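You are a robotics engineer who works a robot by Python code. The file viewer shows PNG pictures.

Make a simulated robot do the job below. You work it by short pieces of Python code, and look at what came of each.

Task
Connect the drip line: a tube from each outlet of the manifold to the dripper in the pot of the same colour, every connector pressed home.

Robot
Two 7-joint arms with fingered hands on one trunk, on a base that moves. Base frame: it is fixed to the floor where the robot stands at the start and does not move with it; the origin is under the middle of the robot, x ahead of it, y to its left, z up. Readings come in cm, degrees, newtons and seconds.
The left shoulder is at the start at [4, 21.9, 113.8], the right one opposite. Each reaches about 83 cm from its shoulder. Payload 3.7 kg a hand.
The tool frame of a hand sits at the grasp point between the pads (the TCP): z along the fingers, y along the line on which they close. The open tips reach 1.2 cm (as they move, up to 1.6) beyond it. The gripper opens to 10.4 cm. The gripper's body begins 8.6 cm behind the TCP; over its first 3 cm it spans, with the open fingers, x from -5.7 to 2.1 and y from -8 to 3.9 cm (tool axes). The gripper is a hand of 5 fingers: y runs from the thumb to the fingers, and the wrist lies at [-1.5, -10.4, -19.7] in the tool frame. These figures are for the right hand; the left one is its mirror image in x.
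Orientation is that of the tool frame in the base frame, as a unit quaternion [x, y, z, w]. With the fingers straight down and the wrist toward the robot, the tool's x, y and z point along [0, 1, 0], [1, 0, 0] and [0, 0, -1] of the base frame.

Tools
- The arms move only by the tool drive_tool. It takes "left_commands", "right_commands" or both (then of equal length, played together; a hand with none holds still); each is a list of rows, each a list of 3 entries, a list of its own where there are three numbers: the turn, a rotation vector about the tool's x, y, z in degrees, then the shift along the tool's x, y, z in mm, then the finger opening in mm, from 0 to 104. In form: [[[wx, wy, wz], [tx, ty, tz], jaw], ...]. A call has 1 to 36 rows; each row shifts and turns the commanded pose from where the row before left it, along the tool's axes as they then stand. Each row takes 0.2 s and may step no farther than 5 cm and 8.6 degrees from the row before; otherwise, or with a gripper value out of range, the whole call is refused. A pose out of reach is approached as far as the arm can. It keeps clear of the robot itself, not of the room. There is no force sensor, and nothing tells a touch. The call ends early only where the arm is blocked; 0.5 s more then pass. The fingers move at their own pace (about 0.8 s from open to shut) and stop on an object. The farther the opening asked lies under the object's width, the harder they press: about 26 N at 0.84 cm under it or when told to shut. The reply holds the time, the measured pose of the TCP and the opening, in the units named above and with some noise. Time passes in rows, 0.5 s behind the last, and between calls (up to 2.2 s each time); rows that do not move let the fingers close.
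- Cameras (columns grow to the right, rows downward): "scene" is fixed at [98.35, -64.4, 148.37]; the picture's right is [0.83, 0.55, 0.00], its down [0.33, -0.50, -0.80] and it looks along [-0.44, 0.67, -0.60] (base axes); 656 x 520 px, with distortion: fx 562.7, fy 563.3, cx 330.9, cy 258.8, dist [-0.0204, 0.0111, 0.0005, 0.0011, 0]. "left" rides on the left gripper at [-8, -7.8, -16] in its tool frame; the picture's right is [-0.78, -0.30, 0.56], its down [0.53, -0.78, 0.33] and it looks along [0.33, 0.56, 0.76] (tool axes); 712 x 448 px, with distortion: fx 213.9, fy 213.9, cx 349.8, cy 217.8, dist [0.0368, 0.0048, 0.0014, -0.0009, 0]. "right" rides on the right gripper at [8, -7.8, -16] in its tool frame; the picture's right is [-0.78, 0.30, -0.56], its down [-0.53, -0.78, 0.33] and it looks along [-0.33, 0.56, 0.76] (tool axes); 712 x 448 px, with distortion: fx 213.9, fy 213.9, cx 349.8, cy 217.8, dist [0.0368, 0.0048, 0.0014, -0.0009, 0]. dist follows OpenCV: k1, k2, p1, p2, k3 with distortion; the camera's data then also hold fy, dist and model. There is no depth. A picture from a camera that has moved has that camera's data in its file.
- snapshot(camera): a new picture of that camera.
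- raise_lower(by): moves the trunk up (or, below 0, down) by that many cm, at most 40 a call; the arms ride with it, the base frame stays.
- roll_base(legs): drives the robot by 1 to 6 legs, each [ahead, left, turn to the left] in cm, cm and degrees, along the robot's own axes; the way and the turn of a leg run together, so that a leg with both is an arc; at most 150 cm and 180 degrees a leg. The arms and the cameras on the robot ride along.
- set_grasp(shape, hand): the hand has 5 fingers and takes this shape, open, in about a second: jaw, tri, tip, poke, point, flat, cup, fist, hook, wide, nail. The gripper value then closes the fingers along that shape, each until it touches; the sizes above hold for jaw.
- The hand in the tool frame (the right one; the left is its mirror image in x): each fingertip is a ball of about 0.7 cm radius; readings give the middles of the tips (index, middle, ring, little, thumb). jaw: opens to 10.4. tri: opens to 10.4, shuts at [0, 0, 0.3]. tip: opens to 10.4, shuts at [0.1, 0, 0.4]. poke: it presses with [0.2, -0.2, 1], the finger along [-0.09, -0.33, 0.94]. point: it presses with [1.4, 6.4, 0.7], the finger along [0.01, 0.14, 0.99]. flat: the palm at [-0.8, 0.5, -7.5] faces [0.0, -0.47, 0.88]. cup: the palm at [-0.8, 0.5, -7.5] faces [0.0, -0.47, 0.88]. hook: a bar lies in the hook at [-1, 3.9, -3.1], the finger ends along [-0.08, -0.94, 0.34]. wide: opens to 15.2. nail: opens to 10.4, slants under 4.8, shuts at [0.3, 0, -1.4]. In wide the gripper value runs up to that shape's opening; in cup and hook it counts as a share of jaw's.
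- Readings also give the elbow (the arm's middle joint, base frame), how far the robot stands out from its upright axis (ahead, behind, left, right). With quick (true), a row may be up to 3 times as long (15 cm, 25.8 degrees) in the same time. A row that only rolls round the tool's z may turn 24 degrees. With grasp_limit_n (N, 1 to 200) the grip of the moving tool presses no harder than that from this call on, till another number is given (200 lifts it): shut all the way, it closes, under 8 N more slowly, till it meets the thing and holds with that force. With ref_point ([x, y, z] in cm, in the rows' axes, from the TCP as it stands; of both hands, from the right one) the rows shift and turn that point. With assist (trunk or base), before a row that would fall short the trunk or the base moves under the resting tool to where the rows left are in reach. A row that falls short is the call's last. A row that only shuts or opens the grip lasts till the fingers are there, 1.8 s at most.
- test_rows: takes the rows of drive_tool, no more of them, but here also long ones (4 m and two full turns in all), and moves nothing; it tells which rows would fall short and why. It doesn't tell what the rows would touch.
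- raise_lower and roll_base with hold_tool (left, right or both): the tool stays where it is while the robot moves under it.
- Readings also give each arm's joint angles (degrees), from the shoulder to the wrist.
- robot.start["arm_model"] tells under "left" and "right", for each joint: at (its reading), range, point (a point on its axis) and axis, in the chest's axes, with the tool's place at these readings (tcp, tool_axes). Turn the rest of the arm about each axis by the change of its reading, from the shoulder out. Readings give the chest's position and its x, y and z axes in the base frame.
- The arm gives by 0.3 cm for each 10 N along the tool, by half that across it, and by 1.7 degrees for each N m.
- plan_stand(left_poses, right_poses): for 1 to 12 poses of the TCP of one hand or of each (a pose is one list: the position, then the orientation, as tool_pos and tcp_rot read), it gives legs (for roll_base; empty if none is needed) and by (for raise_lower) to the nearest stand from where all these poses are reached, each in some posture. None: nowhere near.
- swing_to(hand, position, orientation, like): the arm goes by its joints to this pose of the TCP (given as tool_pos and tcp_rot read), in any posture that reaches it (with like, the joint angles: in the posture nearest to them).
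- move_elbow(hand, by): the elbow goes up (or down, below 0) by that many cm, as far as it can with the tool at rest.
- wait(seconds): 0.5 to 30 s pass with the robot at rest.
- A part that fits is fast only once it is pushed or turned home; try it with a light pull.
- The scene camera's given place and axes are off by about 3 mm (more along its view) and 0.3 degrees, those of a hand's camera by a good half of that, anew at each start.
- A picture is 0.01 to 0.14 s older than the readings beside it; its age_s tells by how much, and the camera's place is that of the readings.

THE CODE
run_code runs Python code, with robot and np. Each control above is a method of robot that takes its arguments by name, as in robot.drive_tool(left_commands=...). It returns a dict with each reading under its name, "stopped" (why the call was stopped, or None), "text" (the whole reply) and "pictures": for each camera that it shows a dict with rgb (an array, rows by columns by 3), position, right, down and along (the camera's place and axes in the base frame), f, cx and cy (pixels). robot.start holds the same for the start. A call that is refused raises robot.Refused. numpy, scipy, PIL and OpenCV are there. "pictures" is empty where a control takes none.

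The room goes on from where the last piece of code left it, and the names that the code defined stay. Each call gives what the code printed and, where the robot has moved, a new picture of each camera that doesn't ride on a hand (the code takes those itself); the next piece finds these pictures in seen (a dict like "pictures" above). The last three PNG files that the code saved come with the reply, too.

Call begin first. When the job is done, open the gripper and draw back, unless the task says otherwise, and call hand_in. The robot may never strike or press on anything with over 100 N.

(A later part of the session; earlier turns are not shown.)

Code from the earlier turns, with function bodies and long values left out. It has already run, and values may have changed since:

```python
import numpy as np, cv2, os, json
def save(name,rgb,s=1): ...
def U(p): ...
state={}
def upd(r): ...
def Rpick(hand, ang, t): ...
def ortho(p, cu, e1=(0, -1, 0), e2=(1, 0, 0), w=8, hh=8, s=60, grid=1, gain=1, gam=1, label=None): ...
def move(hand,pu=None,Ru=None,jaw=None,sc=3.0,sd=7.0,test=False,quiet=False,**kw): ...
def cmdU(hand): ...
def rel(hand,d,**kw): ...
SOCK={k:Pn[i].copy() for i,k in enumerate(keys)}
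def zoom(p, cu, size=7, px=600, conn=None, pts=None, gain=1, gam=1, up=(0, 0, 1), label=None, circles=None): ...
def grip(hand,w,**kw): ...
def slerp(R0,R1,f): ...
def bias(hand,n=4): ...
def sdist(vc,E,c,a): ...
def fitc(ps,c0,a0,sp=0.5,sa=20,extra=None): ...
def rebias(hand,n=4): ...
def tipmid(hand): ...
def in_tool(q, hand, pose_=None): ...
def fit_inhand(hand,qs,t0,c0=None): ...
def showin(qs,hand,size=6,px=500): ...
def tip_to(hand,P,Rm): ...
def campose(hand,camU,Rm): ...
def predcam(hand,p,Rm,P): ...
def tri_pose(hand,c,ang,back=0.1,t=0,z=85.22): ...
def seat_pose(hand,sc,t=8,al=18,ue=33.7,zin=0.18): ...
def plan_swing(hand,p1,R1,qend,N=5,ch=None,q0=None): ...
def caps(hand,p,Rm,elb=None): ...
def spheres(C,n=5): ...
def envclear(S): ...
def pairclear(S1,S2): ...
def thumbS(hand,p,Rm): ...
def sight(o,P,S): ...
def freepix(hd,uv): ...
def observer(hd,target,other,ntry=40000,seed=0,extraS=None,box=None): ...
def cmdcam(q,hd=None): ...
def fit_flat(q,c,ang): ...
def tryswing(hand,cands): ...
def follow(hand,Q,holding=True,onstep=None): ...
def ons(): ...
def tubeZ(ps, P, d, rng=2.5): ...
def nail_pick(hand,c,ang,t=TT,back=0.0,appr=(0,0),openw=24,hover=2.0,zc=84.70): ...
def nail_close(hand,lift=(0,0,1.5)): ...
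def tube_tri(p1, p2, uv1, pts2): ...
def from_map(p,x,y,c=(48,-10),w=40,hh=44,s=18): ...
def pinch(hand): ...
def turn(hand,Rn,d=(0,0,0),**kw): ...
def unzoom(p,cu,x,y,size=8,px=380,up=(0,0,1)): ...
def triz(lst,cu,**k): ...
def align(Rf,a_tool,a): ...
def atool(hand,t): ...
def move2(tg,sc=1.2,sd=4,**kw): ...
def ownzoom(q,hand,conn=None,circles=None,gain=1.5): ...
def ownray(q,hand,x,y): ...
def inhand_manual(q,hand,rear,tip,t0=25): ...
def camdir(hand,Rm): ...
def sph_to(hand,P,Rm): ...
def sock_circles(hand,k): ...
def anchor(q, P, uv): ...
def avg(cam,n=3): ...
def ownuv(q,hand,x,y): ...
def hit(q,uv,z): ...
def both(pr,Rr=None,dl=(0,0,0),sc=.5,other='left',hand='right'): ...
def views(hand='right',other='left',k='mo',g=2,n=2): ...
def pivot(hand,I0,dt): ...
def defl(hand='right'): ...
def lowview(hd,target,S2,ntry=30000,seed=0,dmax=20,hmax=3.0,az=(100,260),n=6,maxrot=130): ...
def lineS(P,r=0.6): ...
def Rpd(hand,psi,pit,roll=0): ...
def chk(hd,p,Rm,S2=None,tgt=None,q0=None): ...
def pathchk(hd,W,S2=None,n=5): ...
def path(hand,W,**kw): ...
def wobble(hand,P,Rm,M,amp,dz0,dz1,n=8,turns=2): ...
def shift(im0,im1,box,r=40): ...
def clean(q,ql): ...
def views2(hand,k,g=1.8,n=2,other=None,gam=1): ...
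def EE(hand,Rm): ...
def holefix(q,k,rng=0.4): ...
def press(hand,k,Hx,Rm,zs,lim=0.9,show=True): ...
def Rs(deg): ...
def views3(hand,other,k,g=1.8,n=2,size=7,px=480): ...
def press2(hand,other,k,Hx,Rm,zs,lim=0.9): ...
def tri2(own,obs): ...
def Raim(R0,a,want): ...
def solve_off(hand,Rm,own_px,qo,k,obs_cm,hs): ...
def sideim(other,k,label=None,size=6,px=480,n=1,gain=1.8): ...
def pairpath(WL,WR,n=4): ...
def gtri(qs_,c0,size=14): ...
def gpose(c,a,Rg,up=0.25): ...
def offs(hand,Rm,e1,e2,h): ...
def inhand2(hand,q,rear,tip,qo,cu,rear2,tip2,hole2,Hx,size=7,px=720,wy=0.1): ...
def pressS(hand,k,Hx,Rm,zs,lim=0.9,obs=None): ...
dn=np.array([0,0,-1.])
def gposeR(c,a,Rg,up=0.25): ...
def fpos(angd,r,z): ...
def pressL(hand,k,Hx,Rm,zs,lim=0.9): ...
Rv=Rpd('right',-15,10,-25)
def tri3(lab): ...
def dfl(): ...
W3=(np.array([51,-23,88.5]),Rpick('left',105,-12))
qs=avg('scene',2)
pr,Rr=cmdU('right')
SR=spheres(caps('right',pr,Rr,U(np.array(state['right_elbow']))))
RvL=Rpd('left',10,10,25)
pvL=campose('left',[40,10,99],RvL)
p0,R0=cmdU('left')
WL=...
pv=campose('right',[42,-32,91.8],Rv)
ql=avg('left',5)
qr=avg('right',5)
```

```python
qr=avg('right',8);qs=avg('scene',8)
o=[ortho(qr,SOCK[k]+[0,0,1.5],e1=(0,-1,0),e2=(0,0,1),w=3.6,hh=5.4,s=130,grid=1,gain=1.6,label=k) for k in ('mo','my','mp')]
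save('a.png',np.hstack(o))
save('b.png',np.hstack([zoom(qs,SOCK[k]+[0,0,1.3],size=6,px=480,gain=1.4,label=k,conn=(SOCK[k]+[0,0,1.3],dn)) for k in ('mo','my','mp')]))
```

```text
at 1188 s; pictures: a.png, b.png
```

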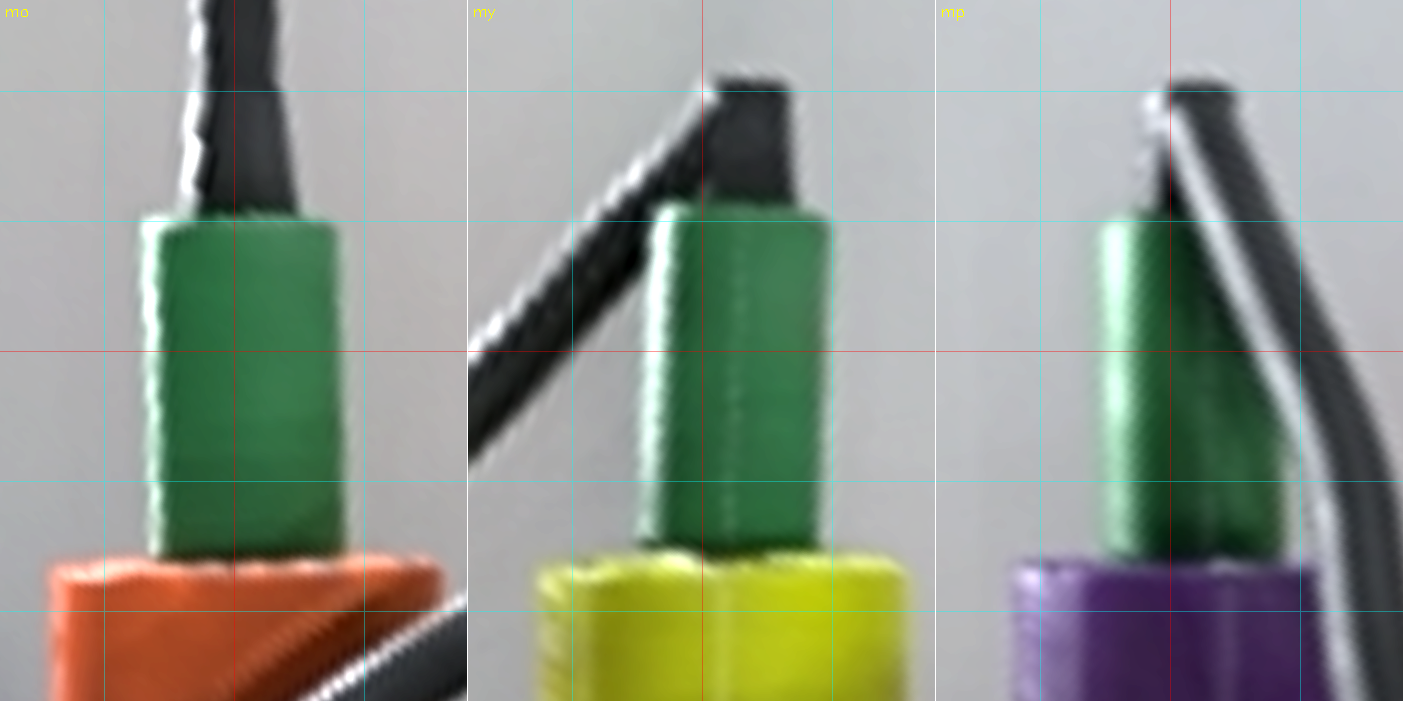

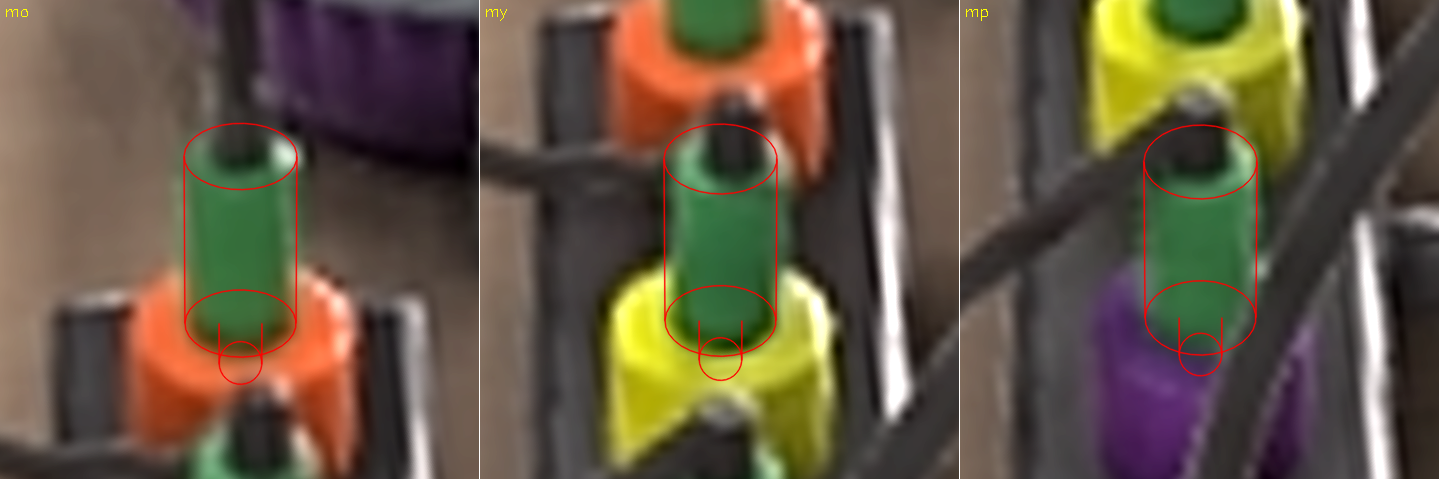

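```python
WR=[(np.array([55,-43,106.]),Rv),(np.array([50,-47,112.]),Rv)]
WL=[(np.array([53,19,111.]),RvL),(np.array([49,20,115.]),RvL)]
pairpath(WL,WR)
for (pl,Rl),(pr,Rr) in zip(WL,WR): move2({'left':(pl,Rl),'right':(pr,Rr)},sc=2)
grip('left',80);grip('right',80)
q0=avg('scene',3)
upd(robot.wait(seconds=15))
qs=avg('scene',5)
save('a.png',qs['rgb'],2)
save('b.png',np.vstack([np.hstack([zoom(x,SOCK[k]+[0,0,1.3],size=6,px=240,gain=1.4,label=k) for k in ('mo','my','mp','do','dp','dy')]) for x in (q0,qs)]))
save('c.png',np.hstack([robot.start['pictures']['scene']['rgb'],qs['rgb']]))
```

```text
pair 37.9 [ 43.  86. -69. 118. -73. -53. 119.] [ 22.  54. -48. 121. -67. -54.  80.] er 0.00 0.00 dist 62.2
pair 42.4 [ 39.  97. -65. 127. -70. -54. 122.] [ 11.  68. -33. 135. -58. -55.  79.] er 0.00 0.00 dist 67.1
4 every row is in reach
4 every row is in reach
left U=[ 52.78  19.11 110.72] w=4.5 q=[61.7, 87.2, -89.6, 118.9, -72.8, -54.5, 120.5] elb=[  7.69  34.74 117.71] err=[-0.22  0.11 -0.28] [-0.27  0.17  0.05]
right U=[ 55.16 -42.99 106.19] w=2.32 q=[31.7, 58.0, -59.7, 121.0, -64.8, -60.6, 82.7] elb=[ 15.77 -66.87 104.38] err=[0.16 0.01 0.19] [0.03 0.24 0.17]
left U=[ 48.8   19.94 114.89] w=4.5 q=[62.8, 97.5, -87.0, 127.6, -71.1, -51.3, 121.4] elb=[  2.66  34.43 120.66] err=[-0.2  -0.06 -0.11] [-0.18  0.16  0.33]
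right U=[ 50.1  -47.01 112.11] w=2.32 q=[29.0, 74.7, -54.4, 135.5, -57.4, -63.1, 84.5] elb=[ 11.31 -70.74 111.23] err=[ 0.1  -0.01  0.11] [0.16 0.03 0.25]
left w 8.02 [[-0.9, 4.73, 0.41], [0.85, 4.64, 0.35], [-0.03, -4.82, 0.36]]
right w 7.82 [[0.1, 4.74, 0.41], [-0.84, -0.35, -4.67], [0.0, -4.77, 0.3]]
at 1208 s; pictures: scene, a.png, b.png, c.png
```

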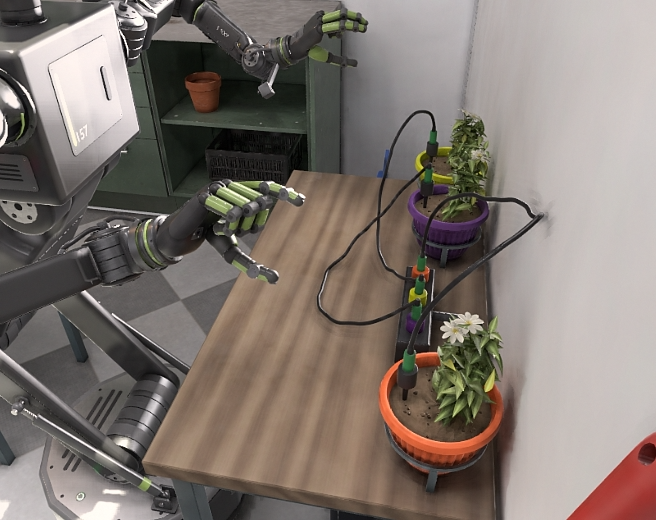

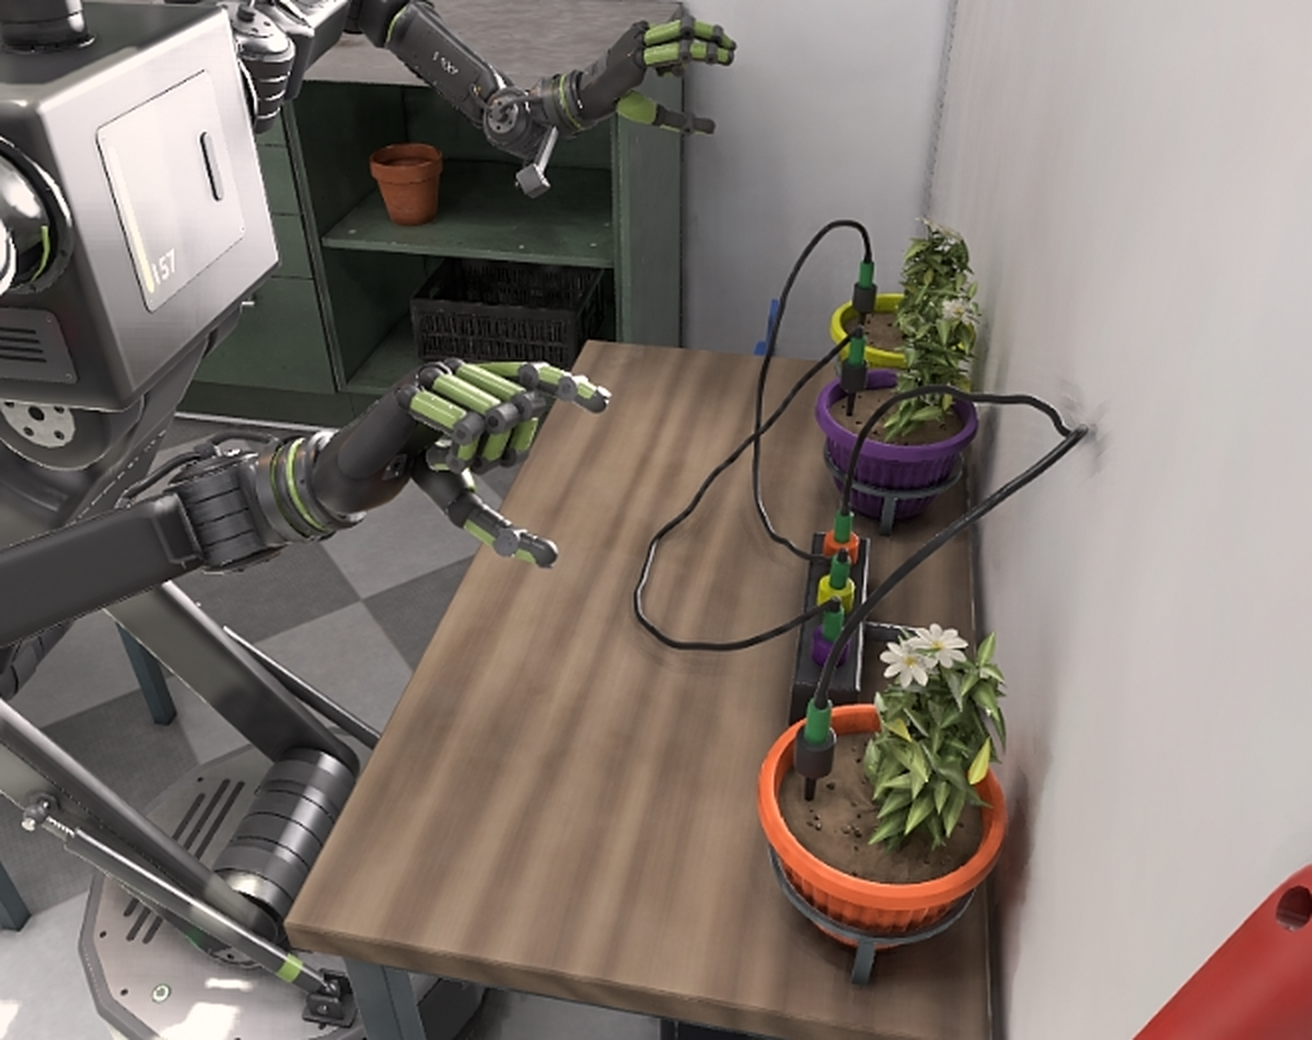

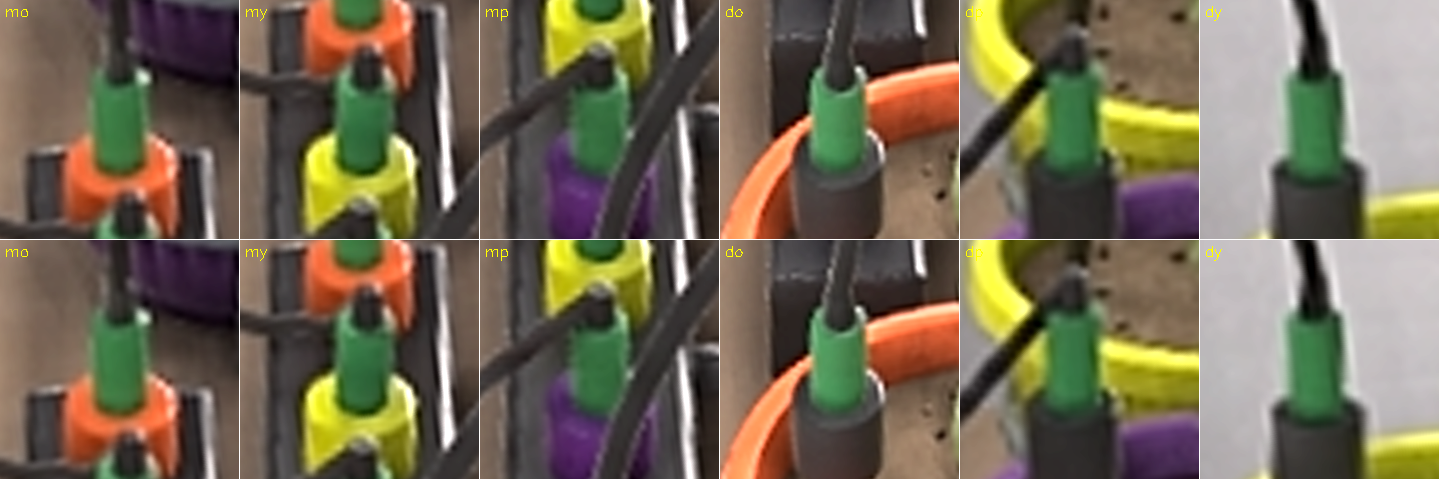

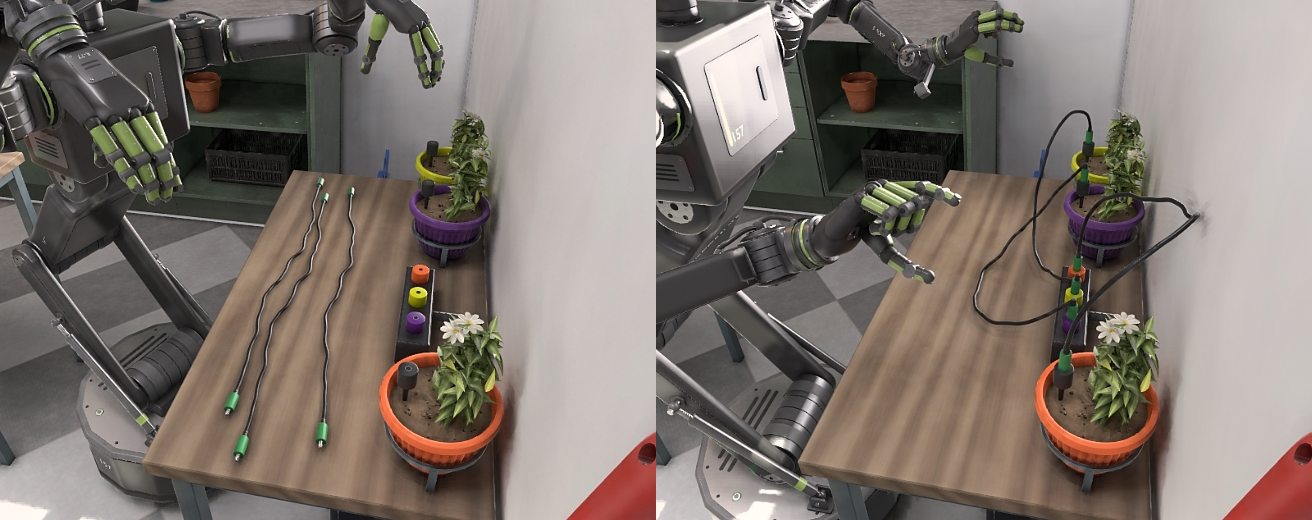

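Request:
hand_in()

```text
Handed in.
```

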